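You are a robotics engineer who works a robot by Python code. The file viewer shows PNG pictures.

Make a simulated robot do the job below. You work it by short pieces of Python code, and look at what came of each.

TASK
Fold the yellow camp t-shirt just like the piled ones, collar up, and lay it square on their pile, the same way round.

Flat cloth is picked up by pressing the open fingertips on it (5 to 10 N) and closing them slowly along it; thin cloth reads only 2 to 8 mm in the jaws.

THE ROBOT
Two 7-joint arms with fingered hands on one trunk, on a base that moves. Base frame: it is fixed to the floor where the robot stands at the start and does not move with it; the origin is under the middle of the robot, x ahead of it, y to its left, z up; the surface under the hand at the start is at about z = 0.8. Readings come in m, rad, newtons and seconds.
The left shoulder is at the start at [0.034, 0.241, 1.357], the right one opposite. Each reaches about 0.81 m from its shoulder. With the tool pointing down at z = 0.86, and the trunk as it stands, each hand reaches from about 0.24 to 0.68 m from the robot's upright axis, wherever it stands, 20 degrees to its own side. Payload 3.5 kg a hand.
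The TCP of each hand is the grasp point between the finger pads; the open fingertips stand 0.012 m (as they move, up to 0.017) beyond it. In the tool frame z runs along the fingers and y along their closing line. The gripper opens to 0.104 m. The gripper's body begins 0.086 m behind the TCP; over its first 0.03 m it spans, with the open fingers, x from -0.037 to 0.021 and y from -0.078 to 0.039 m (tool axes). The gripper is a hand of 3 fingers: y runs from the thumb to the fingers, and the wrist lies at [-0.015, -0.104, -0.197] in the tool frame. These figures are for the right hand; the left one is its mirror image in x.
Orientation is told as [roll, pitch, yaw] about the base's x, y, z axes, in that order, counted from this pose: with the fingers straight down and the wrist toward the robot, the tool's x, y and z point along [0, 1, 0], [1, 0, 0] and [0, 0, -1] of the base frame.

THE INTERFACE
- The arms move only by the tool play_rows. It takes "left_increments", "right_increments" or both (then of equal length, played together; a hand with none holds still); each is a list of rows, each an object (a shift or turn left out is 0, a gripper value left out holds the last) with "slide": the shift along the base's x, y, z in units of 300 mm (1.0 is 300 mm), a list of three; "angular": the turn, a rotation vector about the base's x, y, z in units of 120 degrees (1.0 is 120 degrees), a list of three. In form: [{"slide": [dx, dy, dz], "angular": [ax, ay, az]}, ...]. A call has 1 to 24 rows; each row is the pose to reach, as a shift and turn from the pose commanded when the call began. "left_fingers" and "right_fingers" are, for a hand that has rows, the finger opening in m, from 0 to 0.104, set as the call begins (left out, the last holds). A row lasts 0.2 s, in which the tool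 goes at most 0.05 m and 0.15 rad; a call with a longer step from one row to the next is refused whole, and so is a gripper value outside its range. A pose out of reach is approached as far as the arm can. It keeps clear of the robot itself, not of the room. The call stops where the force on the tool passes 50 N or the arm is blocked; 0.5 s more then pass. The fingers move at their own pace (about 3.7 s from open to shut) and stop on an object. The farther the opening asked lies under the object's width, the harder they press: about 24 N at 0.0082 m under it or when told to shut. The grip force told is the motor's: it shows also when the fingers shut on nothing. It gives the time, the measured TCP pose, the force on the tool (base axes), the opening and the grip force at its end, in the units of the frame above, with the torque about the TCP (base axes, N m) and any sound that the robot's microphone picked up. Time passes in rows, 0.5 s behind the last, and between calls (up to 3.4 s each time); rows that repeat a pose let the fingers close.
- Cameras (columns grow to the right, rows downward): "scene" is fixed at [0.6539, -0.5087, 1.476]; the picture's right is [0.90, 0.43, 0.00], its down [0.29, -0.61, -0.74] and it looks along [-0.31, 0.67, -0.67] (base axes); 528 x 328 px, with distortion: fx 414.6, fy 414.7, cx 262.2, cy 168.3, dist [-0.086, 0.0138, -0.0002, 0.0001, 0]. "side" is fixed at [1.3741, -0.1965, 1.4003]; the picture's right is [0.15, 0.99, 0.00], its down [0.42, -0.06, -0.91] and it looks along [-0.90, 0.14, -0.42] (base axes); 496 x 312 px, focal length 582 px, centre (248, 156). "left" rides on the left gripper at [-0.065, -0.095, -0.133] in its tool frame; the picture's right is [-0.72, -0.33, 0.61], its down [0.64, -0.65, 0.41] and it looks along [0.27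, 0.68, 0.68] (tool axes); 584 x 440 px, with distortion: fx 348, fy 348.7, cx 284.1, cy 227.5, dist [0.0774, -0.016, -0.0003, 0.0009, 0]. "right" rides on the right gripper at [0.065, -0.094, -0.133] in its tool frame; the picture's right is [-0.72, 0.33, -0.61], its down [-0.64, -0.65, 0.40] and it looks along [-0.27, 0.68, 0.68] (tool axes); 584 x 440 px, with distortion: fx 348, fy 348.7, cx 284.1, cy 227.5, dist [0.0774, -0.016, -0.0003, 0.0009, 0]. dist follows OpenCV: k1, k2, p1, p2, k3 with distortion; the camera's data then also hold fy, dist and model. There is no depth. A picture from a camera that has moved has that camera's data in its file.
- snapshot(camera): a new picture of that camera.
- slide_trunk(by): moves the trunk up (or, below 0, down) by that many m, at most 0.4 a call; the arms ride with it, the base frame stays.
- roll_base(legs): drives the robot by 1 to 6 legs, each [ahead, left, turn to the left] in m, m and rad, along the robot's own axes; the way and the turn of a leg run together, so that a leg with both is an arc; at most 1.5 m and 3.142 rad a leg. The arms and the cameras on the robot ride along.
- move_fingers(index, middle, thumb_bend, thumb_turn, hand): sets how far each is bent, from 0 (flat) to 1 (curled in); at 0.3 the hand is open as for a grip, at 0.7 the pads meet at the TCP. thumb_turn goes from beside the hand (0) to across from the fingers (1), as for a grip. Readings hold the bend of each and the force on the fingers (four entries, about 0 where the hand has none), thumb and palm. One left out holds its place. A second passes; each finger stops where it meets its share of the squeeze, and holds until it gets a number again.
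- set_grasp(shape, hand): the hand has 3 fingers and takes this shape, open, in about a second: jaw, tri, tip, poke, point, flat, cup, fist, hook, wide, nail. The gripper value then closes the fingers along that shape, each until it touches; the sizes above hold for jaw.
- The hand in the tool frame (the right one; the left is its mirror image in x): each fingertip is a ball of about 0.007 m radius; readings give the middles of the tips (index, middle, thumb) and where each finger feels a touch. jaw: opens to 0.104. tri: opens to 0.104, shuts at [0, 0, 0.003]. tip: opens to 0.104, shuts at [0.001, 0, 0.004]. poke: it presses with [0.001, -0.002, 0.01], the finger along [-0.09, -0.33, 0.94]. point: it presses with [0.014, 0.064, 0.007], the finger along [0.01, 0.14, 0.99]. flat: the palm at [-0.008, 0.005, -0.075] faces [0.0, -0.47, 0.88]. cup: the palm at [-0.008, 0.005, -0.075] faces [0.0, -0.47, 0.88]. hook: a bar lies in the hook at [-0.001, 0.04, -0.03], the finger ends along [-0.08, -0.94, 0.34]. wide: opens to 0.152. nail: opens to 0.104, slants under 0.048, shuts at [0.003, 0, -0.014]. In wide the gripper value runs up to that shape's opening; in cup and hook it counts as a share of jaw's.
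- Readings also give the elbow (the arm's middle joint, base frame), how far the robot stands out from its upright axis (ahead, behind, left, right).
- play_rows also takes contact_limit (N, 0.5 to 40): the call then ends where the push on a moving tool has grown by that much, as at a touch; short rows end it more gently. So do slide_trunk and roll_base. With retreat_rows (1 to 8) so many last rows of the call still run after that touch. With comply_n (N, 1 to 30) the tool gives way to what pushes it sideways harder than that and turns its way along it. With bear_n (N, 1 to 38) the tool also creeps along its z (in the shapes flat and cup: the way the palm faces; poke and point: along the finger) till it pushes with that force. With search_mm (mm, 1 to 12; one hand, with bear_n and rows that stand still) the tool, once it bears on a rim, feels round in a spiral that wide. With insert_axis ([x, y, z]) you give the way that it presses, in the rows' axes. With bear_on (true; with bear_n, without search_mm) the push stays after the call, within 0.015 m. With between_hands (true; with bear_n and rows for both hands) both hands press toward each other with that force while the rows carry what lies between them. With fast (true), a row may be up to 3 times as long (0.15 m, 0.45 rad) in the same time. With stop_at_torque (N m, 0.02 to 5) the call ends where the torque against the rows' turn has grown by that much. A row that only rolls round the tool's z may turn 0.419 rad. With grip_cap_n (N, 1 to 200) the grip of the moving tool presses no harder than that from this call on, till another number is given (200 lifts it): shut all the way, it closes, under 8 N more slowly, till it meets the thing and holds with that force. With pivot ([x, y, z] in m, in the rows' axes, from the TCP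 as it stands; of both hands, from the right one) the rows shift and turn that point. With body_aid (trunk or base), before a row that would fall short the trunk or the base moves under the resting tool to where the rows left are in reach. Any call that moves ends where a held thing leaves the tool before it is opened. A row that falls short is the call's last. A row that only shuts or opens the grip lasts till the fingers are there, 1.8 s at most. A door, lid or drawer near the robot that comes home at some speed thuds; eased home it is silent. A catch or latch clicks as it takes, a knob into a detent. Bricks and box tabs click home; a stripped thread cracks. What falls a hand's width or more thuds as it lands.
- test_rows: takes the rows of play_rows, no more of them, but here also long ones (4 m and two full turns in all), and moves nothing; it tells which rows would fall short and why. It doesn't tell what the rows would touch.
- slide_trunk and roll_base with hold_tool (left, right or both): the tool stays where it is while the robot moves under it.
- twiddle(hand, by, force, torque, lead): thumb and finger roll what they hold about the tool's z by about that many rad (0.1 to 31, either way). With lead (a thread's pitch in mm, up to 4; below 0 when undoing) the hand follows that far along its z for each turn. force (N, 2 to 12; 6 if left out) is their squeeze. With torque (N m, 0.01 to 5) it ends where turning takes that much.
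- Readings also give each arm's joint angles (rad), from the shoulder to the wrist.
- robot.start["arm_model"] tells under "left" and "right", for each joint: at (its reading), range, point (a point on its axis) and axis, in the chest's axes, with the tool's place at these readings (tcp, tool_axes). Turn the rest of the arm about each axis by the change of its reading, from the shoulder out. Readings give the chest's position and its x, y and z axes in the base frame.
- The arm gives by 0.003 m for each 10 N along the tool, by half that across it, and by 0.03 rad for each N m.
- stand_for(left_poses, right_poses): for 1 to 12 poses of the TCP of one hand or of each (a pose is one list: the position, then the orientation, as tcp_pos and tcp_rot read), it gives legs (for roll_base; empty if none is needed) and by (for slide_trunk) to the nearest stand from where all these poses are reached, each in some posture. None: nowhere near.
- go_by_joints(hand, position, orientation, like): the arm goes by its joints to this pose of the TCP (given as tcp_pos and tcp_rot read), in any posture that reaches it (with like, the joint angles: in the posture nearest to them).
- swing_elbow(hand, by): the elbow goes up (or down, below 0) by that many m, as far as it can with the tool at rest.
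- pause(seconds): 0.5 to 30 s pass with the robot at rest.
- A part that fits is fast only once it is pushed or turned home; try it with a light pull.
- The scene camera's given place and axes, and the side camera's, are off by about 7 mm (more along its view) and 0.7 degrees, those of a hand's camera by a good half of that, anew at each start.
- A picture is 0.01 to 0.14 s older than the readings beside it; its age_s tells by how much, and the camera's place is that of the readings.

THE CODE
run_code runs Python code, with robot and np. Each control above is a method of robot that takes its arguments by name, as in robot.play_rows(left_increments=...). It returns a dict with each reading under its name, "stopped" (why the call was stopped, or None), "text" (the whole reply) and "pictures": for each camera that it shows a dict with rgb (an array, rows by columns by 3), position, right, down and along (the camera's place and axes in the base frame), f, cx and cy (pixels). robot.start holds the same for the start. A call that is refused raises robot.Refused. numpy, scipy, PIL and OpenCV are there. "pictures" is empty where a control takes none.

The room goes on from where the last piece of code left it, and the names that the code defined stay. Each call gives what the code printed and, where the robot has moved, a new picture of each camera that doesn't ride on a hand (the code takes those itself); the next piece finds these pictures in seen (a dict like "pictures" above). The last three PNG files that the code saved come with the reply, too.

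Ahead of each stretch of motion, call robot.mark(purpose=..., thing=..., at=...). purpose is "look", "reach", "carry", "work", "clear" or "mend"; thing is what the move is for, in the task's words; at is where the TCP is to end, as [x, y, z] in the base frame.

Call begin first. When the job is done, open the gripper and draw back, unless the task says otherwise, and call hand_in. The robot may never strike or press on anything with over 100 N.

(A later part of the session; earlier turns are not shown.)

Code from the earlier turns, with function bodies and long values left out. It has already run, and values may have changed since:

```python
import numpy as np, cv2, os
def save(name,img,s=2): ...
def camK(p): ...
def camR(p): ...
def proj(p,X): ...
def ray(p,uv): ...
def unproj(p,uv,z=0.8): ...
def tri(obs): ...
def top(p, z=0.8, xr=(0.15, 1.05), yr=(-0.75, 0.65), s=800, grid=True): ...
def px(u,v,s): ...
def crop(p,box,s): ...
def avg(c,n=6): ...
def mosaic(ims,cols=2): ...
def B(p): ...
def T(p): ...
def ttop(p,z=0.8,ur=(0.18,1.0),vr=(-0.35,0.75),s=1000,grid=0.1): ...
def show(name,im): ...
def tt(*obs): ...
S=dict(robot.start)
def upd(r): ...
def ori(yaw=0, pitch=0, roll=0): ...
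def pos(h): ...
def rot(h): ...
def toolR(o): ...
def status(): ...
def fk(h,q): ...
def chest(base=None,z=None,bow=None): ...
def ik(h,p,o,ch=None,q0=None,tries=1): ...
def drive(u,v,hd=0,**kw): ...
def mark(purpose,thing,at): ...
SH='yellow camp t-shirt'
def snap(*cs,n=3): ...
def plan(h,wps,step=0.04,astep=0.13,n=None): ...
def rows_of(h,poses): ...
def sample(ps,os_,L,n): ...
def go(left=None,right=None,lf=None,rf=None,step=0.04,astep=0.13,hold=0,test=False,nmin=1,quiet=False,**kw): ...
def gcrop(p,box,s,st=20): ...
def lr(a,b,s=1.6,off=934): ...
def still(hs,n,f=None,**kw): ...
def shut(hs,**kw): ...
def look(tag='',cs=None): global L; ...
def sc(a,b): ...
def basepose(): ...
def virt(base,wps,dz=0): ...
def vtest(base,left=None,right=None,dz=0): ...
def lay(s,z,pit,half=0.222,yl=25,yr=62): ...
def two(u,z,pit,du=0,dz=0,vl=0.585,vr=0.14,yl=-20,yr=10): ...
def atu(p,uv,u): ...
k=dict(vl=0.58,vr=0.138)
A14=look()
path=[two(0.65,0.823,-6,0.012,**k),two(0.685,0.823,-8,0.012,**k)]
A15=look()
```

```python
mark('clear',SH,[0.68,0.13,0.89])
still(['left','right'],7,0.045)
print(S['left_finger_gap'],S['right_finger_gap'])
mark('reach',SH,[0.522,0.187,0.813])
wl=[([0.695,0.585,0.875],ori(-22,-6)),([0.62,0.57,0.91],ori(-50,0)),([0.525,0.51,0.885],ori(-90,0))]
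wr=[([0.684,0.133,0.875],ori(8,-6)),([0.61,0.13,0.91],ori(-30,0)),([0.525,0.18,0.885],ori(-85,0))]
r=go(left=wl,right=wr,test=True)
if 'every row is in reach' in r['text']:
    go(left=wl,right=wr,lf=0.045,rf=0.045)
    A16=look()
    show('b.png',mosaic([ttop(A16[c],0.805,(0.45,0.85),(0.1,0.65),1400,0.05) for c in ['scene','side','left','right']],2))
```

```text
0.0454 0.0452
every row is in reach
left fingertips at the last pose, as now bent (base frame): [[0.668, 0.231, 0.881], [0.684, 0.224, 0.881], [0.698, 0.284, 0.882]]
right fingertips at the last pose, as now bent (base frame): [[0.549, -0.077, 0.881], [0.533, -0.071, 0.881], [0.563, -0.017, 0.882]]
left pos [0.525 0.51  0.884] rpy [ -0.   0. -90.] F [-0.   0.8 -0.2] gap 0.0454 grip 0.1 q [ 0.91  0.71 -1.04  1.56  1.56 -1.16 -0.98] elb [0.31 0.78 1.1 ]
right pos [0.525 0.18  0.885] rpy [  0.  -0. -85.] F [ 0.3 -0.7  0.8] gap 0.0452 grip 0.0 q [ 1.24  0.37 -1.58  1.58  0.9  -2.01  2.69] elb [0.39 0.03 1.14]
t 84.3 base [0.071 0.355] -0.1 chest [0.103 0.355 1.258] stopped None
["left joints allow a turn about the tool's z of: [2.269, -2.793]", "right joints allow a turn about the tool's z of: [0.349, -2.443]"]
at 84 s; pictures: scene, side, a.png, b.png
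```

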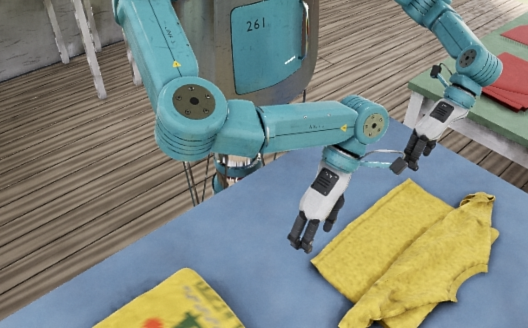

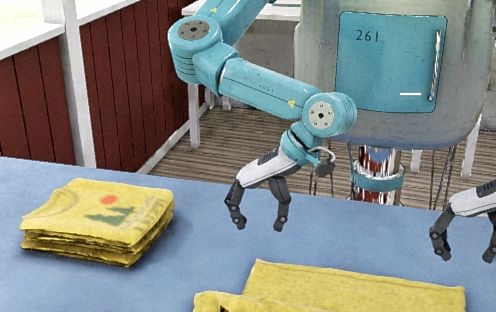

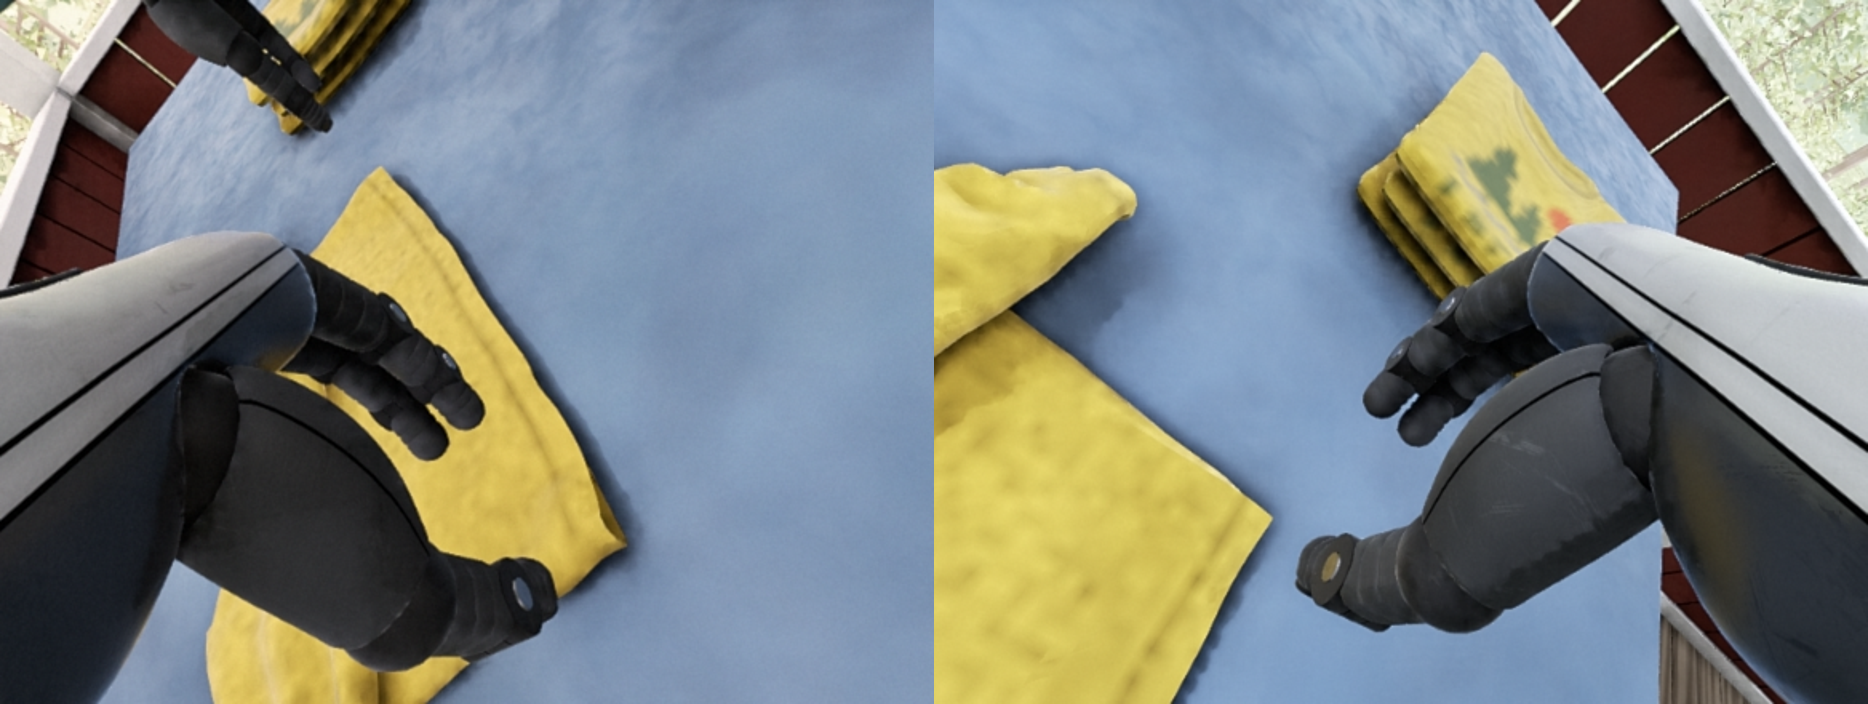

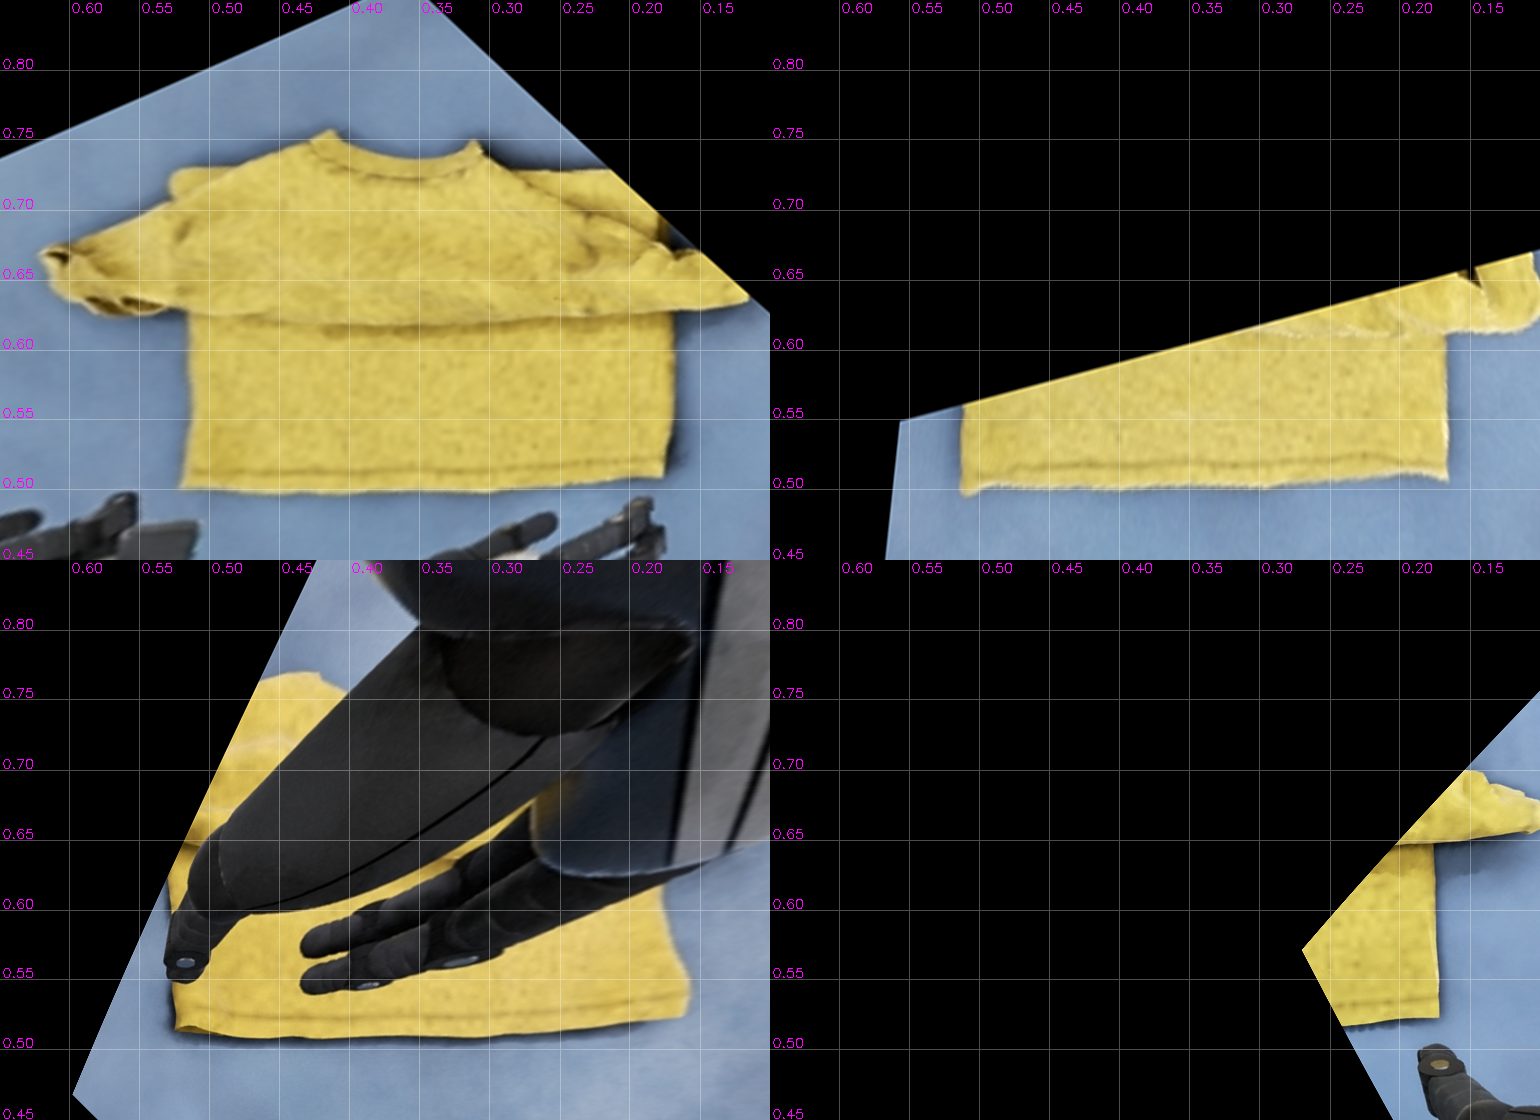

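```python
def pinch(shift,bear=5,extra=2):
    # shift: {hand: table-frame shift made while the fingers close}
    g=max(S[h+'_finger_gap'] for h in shift);n=int(np.ceil(g/0.0056))
    a={}
    for h,d in shift.items():
        d=B(d)/0.3
        a[h+'_increments']=[{'slide':[float(x) for x in d*min(1,(i+1)/n)]} for i in range(n+extra+3)]
        a[h+'_fingers']=0.0
    kw={'bear_n':bear} if bear else {}
    upd(robot.play_rows(**a,**kw))
    for _ in range(3):
        if all(S[h+'_gripper_force']>15 for h in shift):break
        print('wait',[(S[h+'_finger_gap'],S[h+'_gripper_force']) for h in shift])
        still(list(shift),3,0.0)
    status()
go(left=[([0.531,0.512,0.83],ori(-90)),([0.531,0.512,0.8135],ori(-90))],right=[([0.538,0.184,0.83],ori(-85)),([0.538,0.184,0.8135],ori(-85))],step=0.015)
pinch({'left':[0,-0.012,0],'right':[0,0.012,0]})
A17=look()
```

```text
left pos [0.531 0.513 0.814] rpy [ -0.   0. -90.] F [0.4 0.6 0.6] gap 0.0454 grip 0.0 q [ 0.83  0.62 -1.05  1.35  1.54 -1.08 -1.17] elb [0.31 0.75 1.08]
right pos [0.538 0.185 0.814] rpy [  0.  -0. -85.] F [-0.1 -0.7  1.7] gap 0.0452 grip 0.0 q [ 1.13  0.27 -1.63  1.33  0.79 -1.84  2.63] elb [0.38 0.06 1.1 ]
t 85.8 base [0.071 0.355] -0.1 chest [0.103 0.356 1.258] stopped None
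["left joints allow a turn about the tool's z of: [2.094, -3.316]", "right joints allow a turn about the tool's z of: [0.873, -2.618]"]
left pos [0.531 0.5   0.814] rpy [  0.  -0. -90.] F [-0.1  0.8  5.2] gap 0.0 grip 24.3 q [ 0.83  0.6  -1.06  1.34  1.53 -1.07 -1.14] elb [0.31 0.74 1.07]
right pos [0.537 0.197 0.814] rpy [  0.  -0. -85.] F [0.1 0.2 4.5] gap 0.0 grip 23.9 q [ 1.13  0.24 -1.62  1.3   0.79 -1.84  2.63] elb [0.38 0.07 1.1 ]
t 89.2 base [0.071 0.355] -0.1 chest [0.103 0.356 1.258] stopped None
at 89 s; pictures: scene, side, a.png, b.png
```

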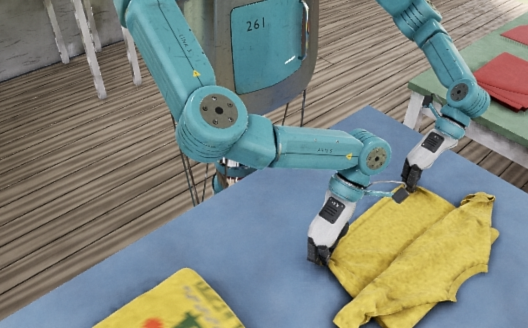

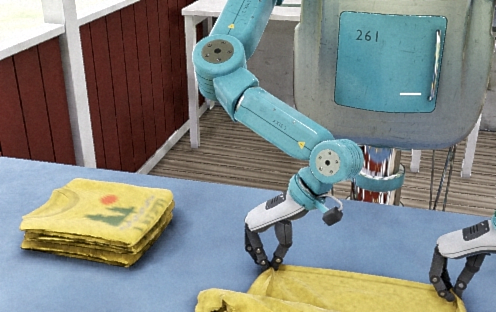

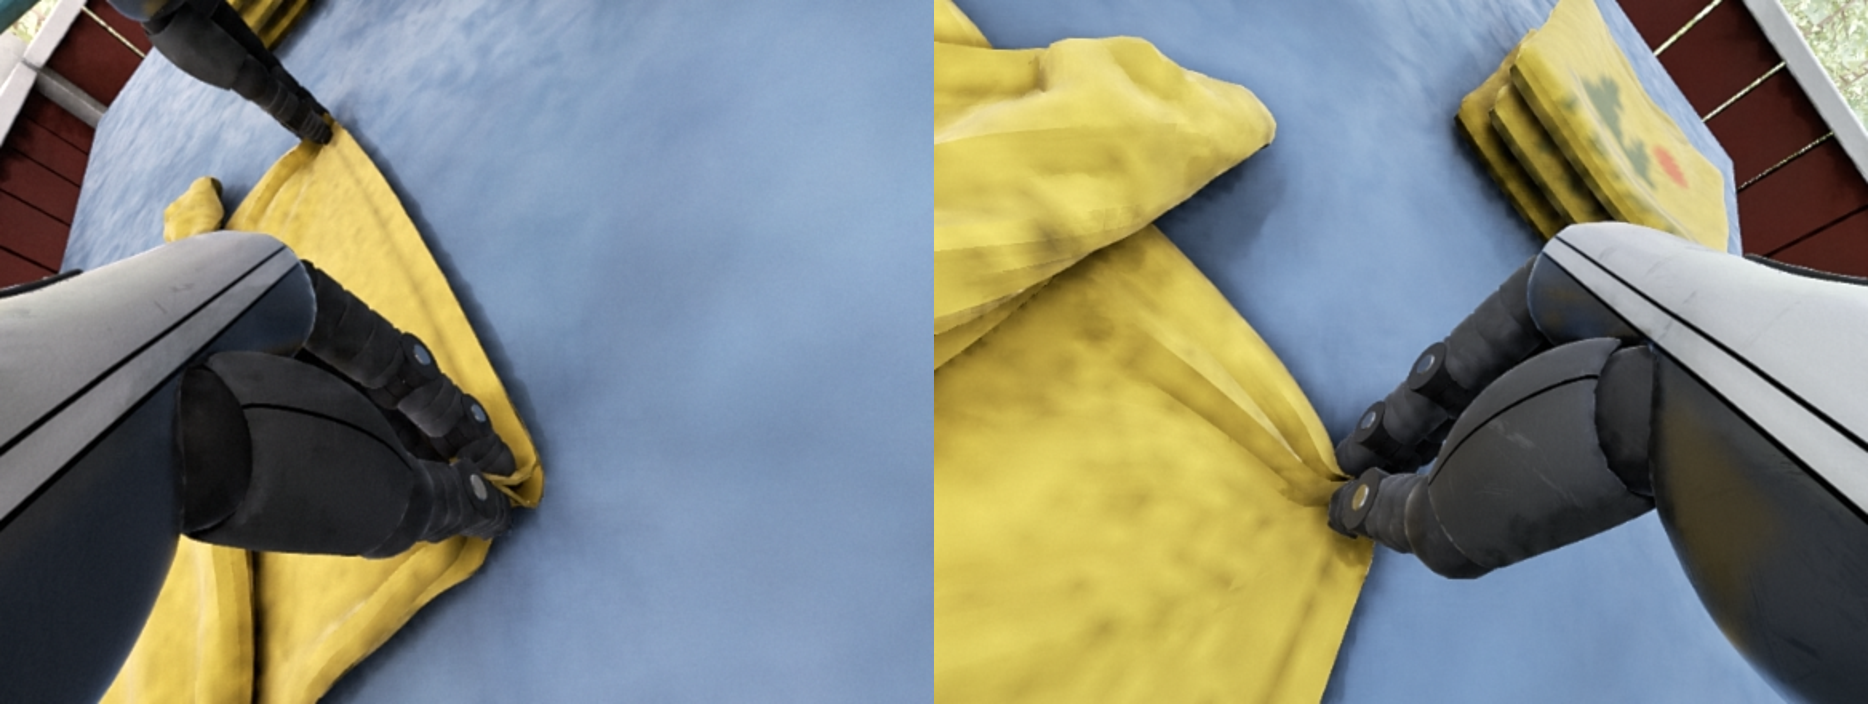

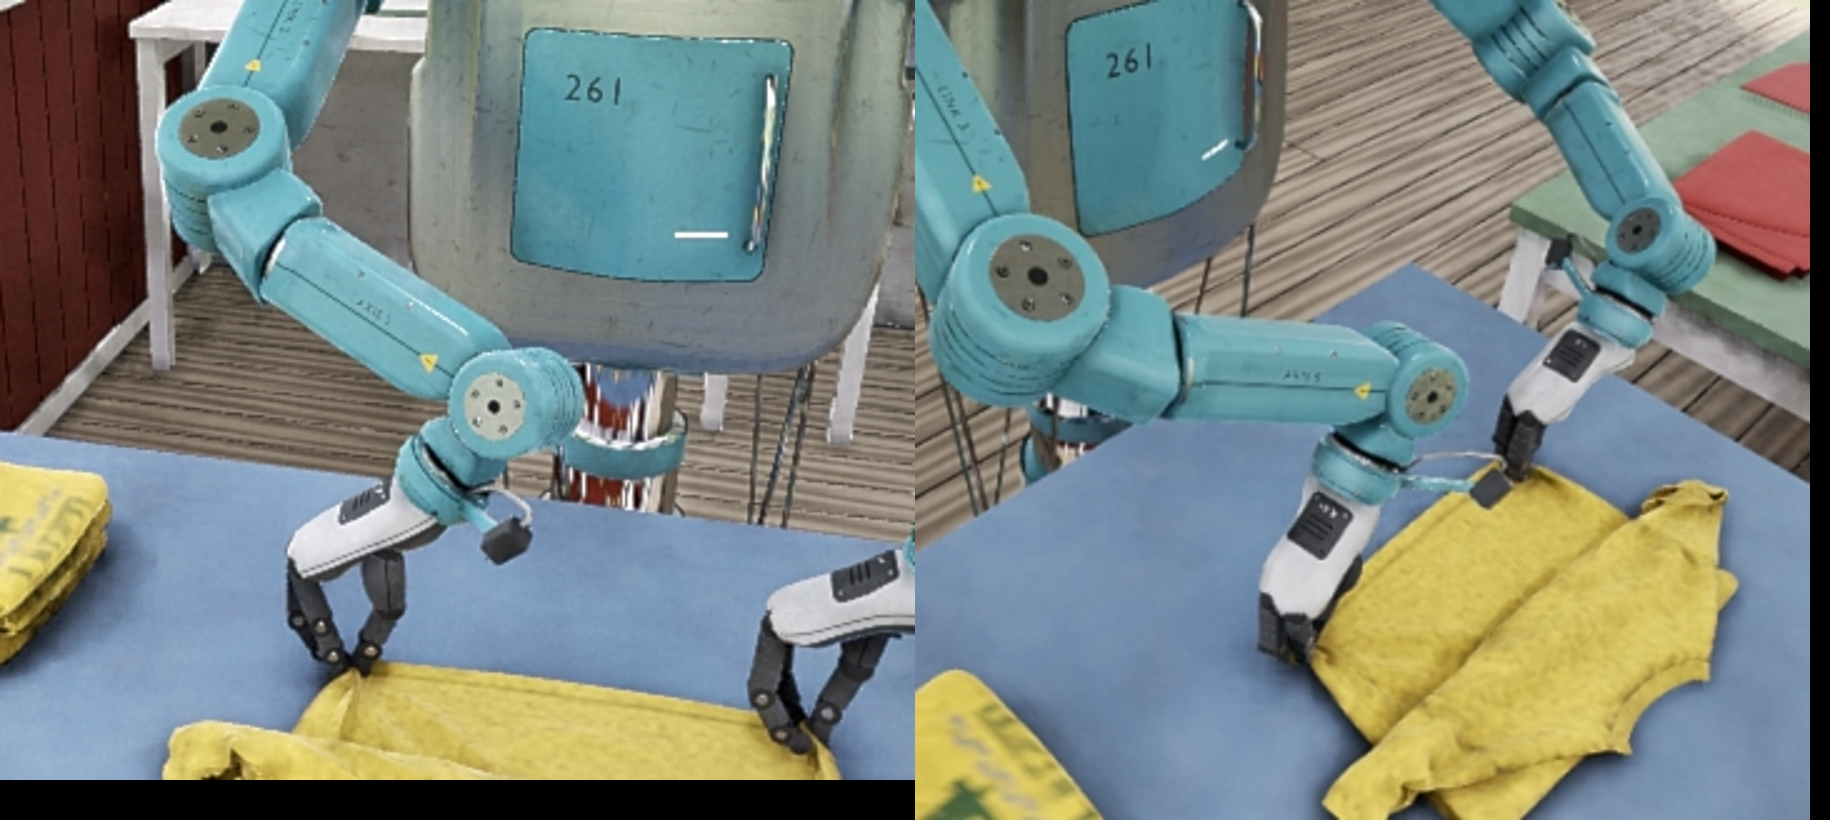

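```python
def pair(cu,cv,z,ang,ol,orr,half=0.151):
    d=np.array([-np.sin(np.radians(ang)),np.cos(np.radians(ang)),0])*half;c=np.array([cu,cv,z])
    return (c+d,ol),(c-d,orr)
def LR(path): return dict(left=[x[0] for x in path],right=[x[1] for x in path])
lift=[pair(0.535,0.35,0.86,0,ori(-85),ori(-75)),pair(0.55,0.36,1.0,0,ori(-70,-5),ori(-40,-5)),pair(0.57,0.38,1.17,0,ori(-60,-15),ori(-10,-20)),pair(0.57,0.40,1.33,0,ori(-60,-25),ori(0,-35))]
turn=[pair(0.555,0.47,1.33,25,ori(-60,-25),ori(15,-38)),pair(0.535,0.55,1.32,55,ori(-62,-22),ori(32,-40)),pair(0.51,0.625,1.30,90,ori(-65,-20),ori(45,-40))]
layp=[pair(0.51,0.61,1.255,90,ori(-65,-18),ori(45,-38)),pair(0.51,0.46,1.12,90,ori(-62,-10),ori(35,-25)),pair(0.51,0.31,0.98,90,ori(-58,-5),ori(20,-12)),pair(0.51,0.17,0.83,90,ori(-55,0),ori(5,0))]
robot.test_rows(**{h+'_increments':rows_of(h,w) for h,w in LR(lift+turn+layp).items()})['text']
for b in[basepose(),(0.04,0.38,0),(0.04,0.40,5),(0.03,0.36,10),(0.05,0.42,0)]:
    vtest(b,**LR(lift+turn+layp))
```

```text
[ 0.07090816  0.35480602 -0.08504428] ['left hand would fall short: row 9, 10, 11 (row 9: joint 4 at its end (1 is at the shoulder); short by 0.122 m and 0.087 rad; another posture of the arm reaches the last pose; with body_aid the robot looks for a place from which the rows are in reach)']
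(0.04, 0.38, 0) ['left hand would fall short: row 9, 10, 11 (row 9: joint 4 at its end (1 is at the shoulder); short by 0.081 m and 0.07 rad; another posture of the arm reaches the last pose; with body_aid the robot looks for a place from which the rows are in reach)']
(0.04, 0.4, 5) ["left hand would fall short: row 10, 11 (row 10: the arm would meet the robot's body; short by 0.076 m and 0.035 rad; another posture of the arm reaches the last pose; with body_aid the robot looks for a place from which the rows are in reach)"]
(0.03, 0.36, 10) ['every row is in reach']
(0.05, 0.42, 0) ['left hand would fall short: row 9, 10, 11 (row 9: joint 4 at its end (1 is at the shoulder); short by 0.122 m and 0.087 rad; another posture of the arm reaches the last pose; with body_aid the robot looks for a place from which the rows are in reach)']
at 89 s; pictures: scene, side
```

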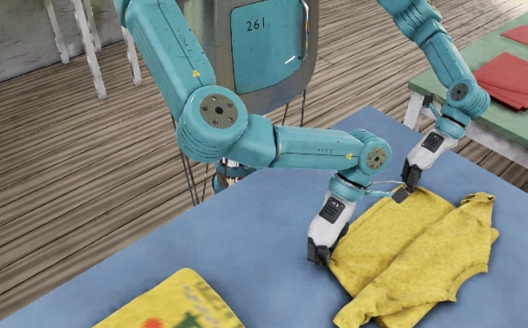

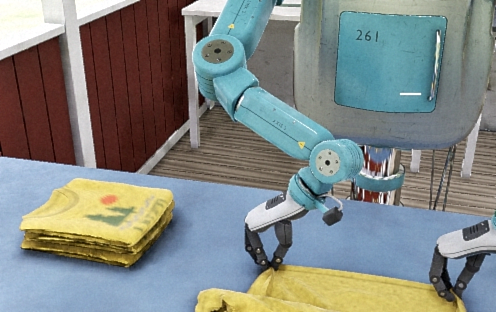

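```python
mark('work',SH,[0.57,0.25,1.33])
go(**LR(lift),step=0.035)
A18=look()
```

```text
left pos [0.569 0.552 1.328] rpy [ -0. -25. -60.] F [ 0.4 -0.4 -0.3] gap 0.0 grip 23.9 q [ 1.54  0.84 -0.61  1.62  1.81 -1.4  -0.22] elb [0.34 0.81 1.25]
right pos [0.57  0.249 1.328] rpy [ -1. -35.   0.] F [0.8 0.5 0.9] gap 0.0 grip 24.3 q [ 2.24  0.64 -1.53  2.15  0.92 -1.57  1.5 ] elb [ 0.34 -0.04  1.4 ]
t 93.1 base [0.071 0.355] -0.1 chest [0.104 0.356 1.257] stopped None
["left joints allow a turn about the tool's z of: [1.222, -3.316]", "right joints allow a turn about the tool's z of: [1.745, -4.014]"]
at 93 s; pictures: scene, side, a.png, b.png
```

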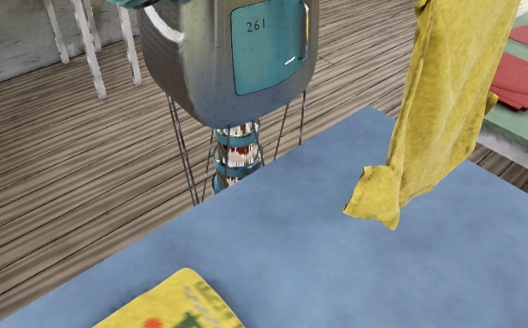

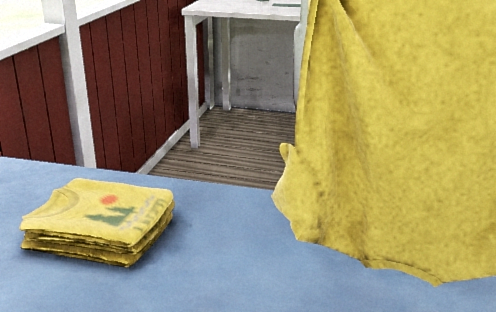

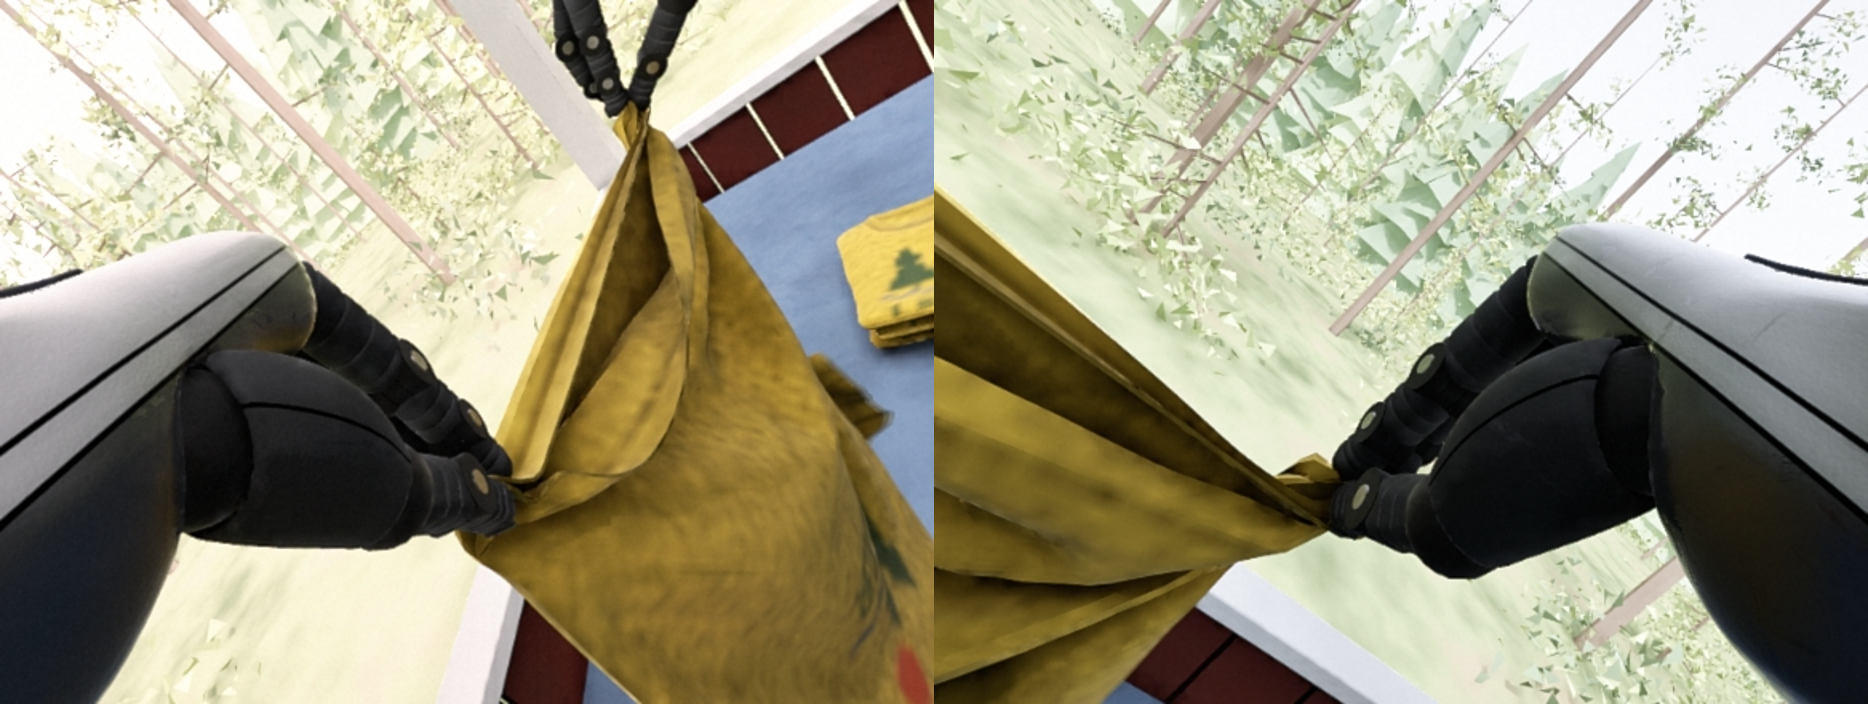

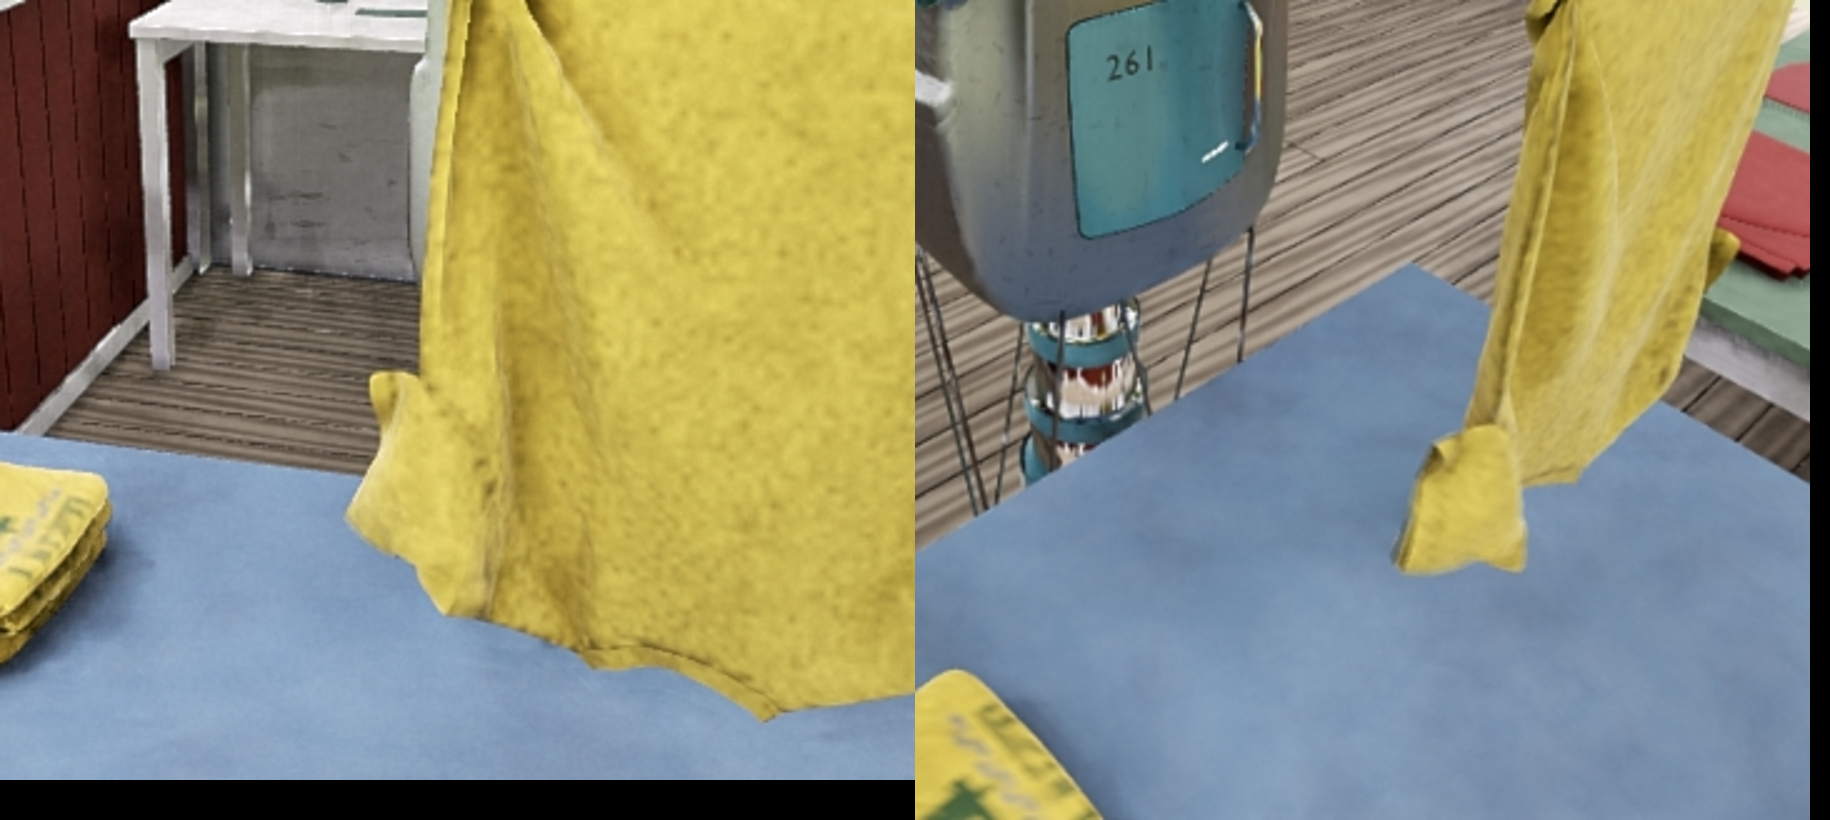

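```python
def mk(yl0,yl1,yr0):
    turn=[pair(0.545,0.48,1.33,30,ori(-55,-25),ori(5,-36)),pair(0.53,0.555,1.32,60,ori((yl0-55)/2,-22),ori((yr0+5)/2,-38)),pair(0.51,0.625,1.31,90,ori(yl0,-20),ori(yr0,-40))]
    layp=[pair(0.51,0.61,1.265,90,ori(yl0,-18),ori(yr0,-38)),pair(0.51,0.46,1.12,90,ori((yl0+yl1)/2,-10),ori(yr0*.7,-25)),pair(0.51,0.31,0.98,90,ori(yl1,-5),ori(yr0*.5,-12)),pair(0.51,0.17,0.83,90,ori(yl1,0),ori(5,0))]
    return turn,layp
for b in[(0.0,0.36,10),(0.0,0.36,18),(-0.02,0.33,15),(-0.02,0.38,12)]:
    for y in[(-35,-45,25),(-15,-35,15)]:
        t_,l_=mk(*y);print(y,end=' ');vtest(b,**LR(t_+l_))
```

```text
(-35, -45, 25) (0.0, 0.36, 10) ['every row is in reach']
(-15, -35, 15) (0.0, 0.36, 10) ['right hand would fall short: row 3 (row 3: joint 2 at its end (1 is at the shoulder); short by 0.004 m and 0.0 rad; another posture of the arm reaches the last pose; with body_aid the robot looks for a place from which the rows are in reach)']
(-35, -45, 25) (0.0, 0.36, 18) ["left hand would fall short: row 7 (row 7: the arm would meet the robot's body; short by 0.029 m and 0.017 rad; no clear posture reaches the last pose from here; it does with the base -0.071 m ahead and -0.071 to the left; it does with the tool turned by [-0.262, -0.017, 0.0] rad about the base axes; with body_aid the robot looks for a place from which the rows are in reach)"]
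(-15, -35, 15) (0.0, 0.36, 18) ["left hand would fall short: row 7 (row 7: the arm would meet the robot's body; short by 0.029 m and 0.017 rad; no clear posture reaches the last pose from here; it does with the base -0.071 m ahead and -0.071 to the left; it does with the tool turned by [-0.227, 0.14, 0.0] rad about the base axes; with body_aid the robot looks for a place from which the rows are in reach)"]
(-35, -45, 25) (-0.02, 0.33, 15) ['every row is in reach']
(-15, -35, 15) (-0.02, 0.33, 15) ['right hand would fall short: row 3 (row 3: joint 2 at its end (1 is at the shoulder); short by 0.022 m and 0.017 rad; another posture of the arm reaches the last pose; with body_aid the robot looks for a place from which the rows are in reach)']
(-35, -45, 25) (-0.02, 0.38, 12) ['left hand would fall short: row 7 (row 7: joint 2 at its end (1 is at the shoulder); short by 0.021 m and 0.017 rad; no clear posture reaches the last pose from here; it does with the base -0.071 m ahead and -0.071 to the left; it does with the tool turned by [-0.262, -0.035, 0.0] rad about the base axes; with body_aid the robot looks for a place from which the rows are in reach)']
(-15, -35, 15) (-0.02, 0.38, 12) ['left hand would fall short: row 7 (row 7: joint 2 at its end (1 is at the shoulder); short by 0.031 m and 0.017 rad; no clear posture reaches the last pose from here; it does with the base -0.071 m ahead and -0.071 to the left; it does with the tool turned by [-0.244, 0.122, 0.0] rad about the base axes; with body_aid the robot looks for a place from which the rows are in reach)']
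at 95 s; pictures: scene, side
```

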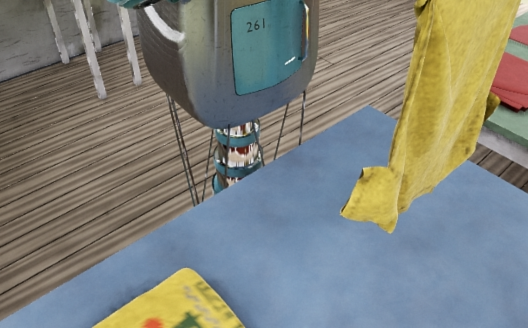

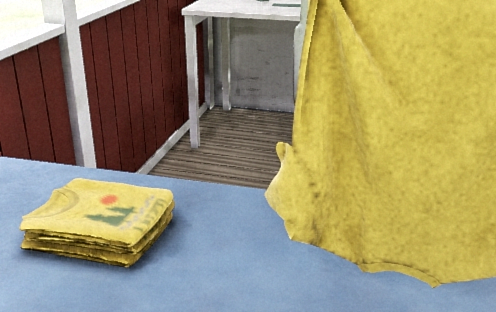

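```python
mark('work',SH,[0.661,0.625,1.31])
drive(0.0,0.365,9)
turn,layp=mk(-20,-38,19)
turn=turn[1:]
r=go(**LR([pair(0.525,0.50,1.33,35,ori(-45,-25),ori(10,-36))]+turn+layp),test=True)
if 'every row is in reach' in r['text']:
    go(**LR([pair(0.525,0.50,1.33,35,ori(-45,-25),ori(10,-36))]+turn),step=0.028)
    A19=look()
    show('b.png',mosaic([crop(A19['side'],(330,0,496,312),2.5),crop(A19['scene'],(340,0,528,260),3)]))
```

```text
every row is in reach
left fingertips at the last pose, as now bent (base frame): [[0.395, 0.003, 0.826], [0.406, 0.012, 0.826], [0.395, 0.015, 0.826]]
right fingertips at the last pose, as now bent (base frame): [[0.675, -0.104, 0.827], [0.673, -0.117, 0.826], [0.662, -0.107, 0.827]]
left pos [0.358 0.626 1.311] rpy [  0. -20. -20.] F [ 1.1  0.3 -0.6] gap 0.0 grip 23.9 q [ 1.65  1.09 -0.63  2.28  1.54 -1.51  0.7 ] elb [0.13 0.89 1.27]
right pos [0.66  0.626 1.31 ] rpy [ -0. -40.  19.] F [1.1 0.2 0.8] gap 0.0 grip 23.6 q [ 1.97 -0.38 -1.56  0.55  0.72 -0.88  1.11] elb [0.32 0.31 1.34]
t 99.7 base [-0.002  0.364] 9.3 chest [0.033 0.371 1.256] stopped None
["left joints allow a turn about the tool's z of: [3.491, -2.793]", "right joints allow a turn about the tool's z of: [0.0, -0.524]"]
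at 100 s; pictures: scene, side, a.png, b.png
```

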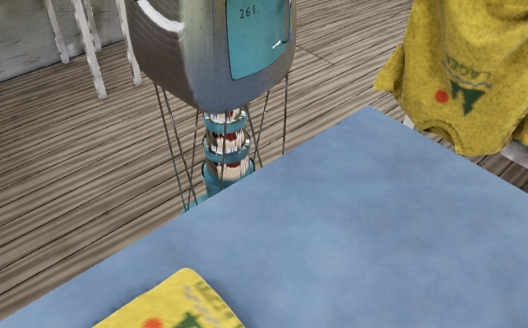

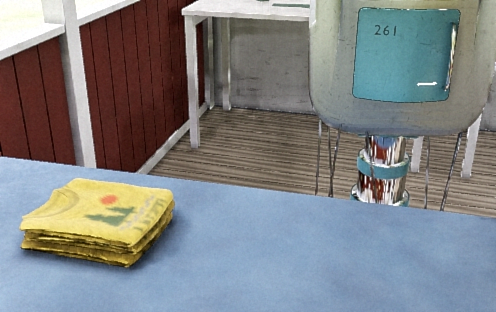

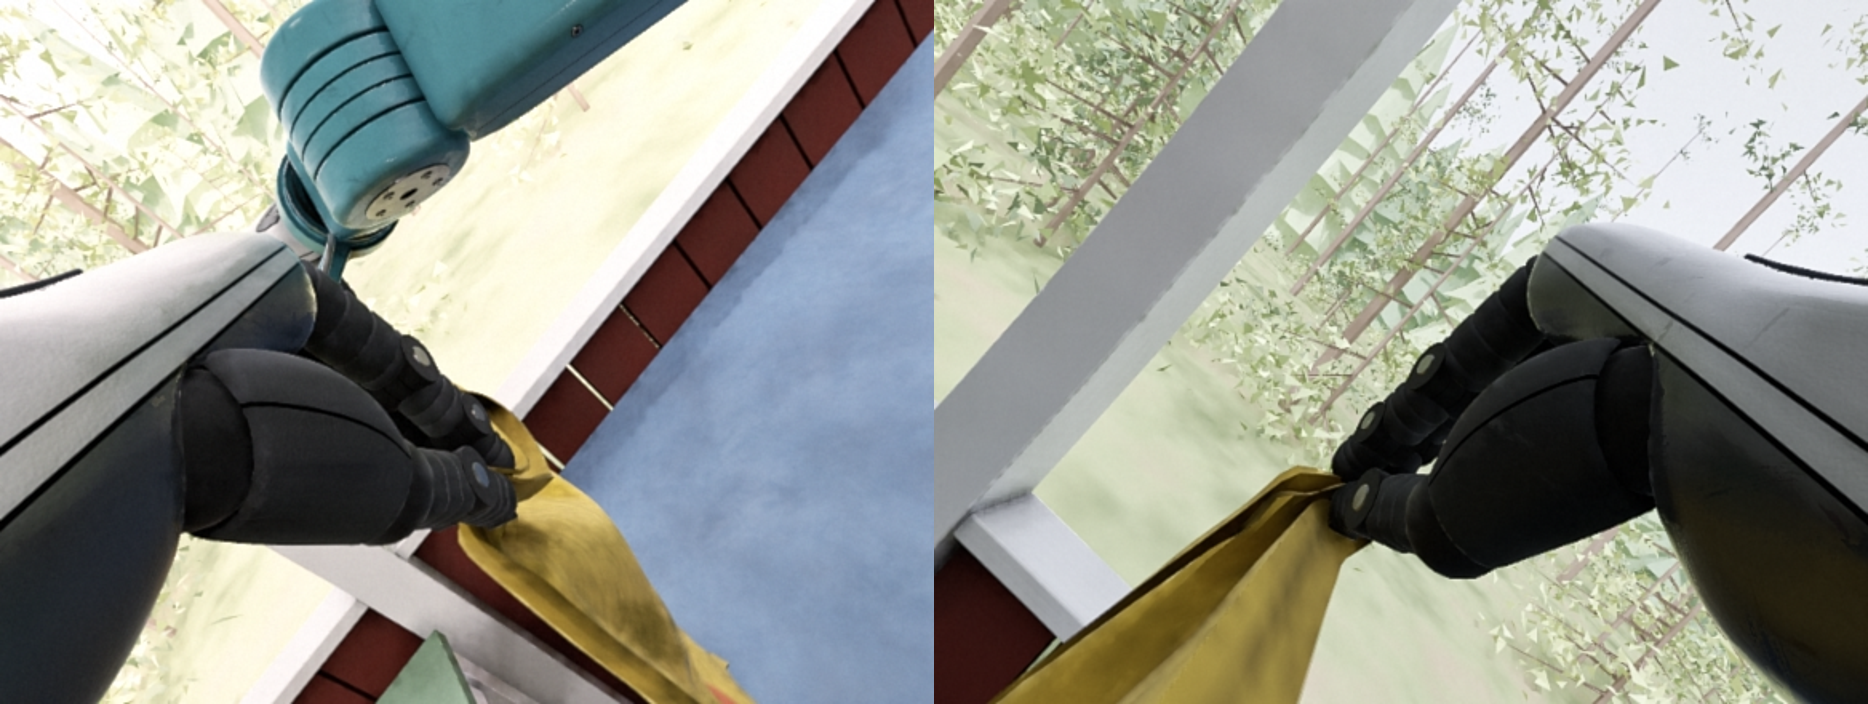

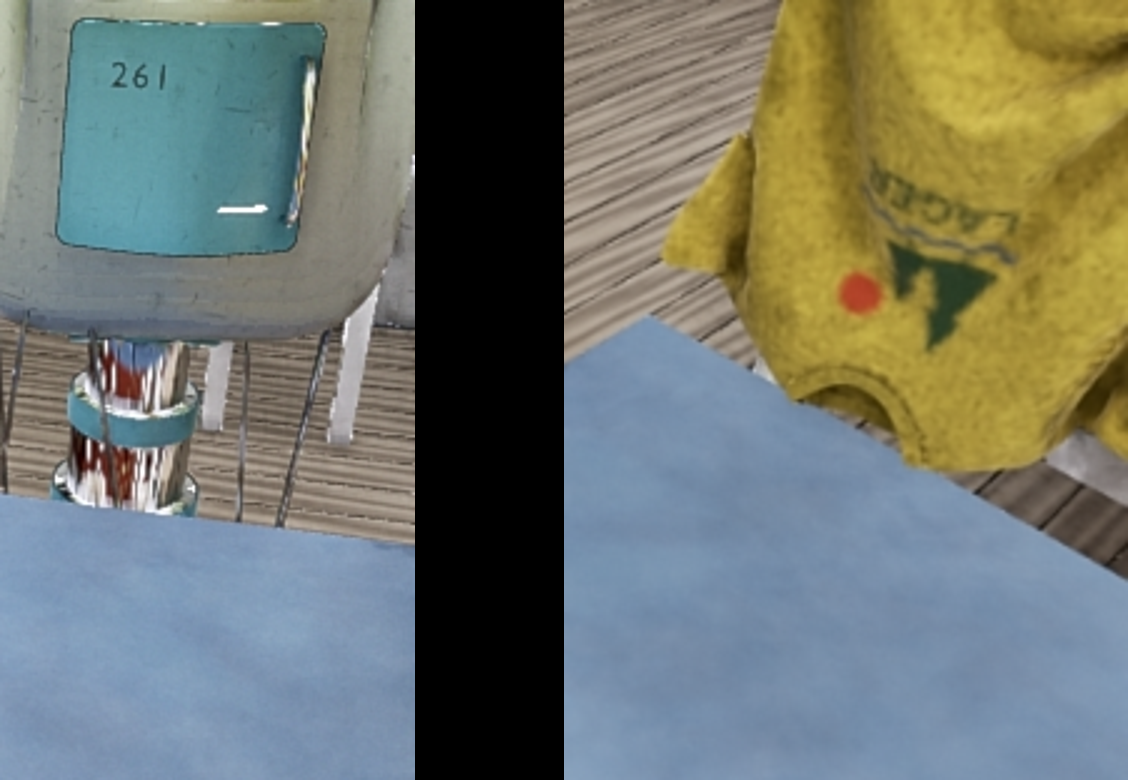

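```python
mark('work',SH,[0.661,0.165,0.83])
layp[-1]=pair(0.51,0.165,0.835,90,ori(-38,0),ori(5,0))
go(**LR(layp),step=0.028)
A20=look()
show('b.png',mosaic([ttop(A20[c],0.805,(0.2,0.85),(0.05,0.72),1300,0.05) for c in ['scene','side']],2))
```

```text
left pos [0.359 0.165 0.835] rpy [  0.   0. -38.] F [-0.3  1.  -0.1] gap 0.0 grip 24.0 q [ 0.93 -0.36 -1.66  1.2   0.37 -1.08  0.94] elb [0.23 0.51 1.07]
right pos [0.661 0.165 0.836] rpy [-0. -0.  5.] F [-0.2 -0.8  0.3] gap 0.0 grip 24.3 q [ 1.38  0.67 -1.88  1.16  0.88 -0.58  1.09] elb [0.35 0.01 1.18]
t 105.5 base [-0.002  0.364] 9.3 chest [0.033 0.371 1.257] stopped None
["left joints allow a turn about the tool's z of: [0.873, 0.0]", "right joints allow a turn about the tool's z of: [1.222, -0.175]"]
at 106 s; pictures: scene, side, a.png, b.png
```

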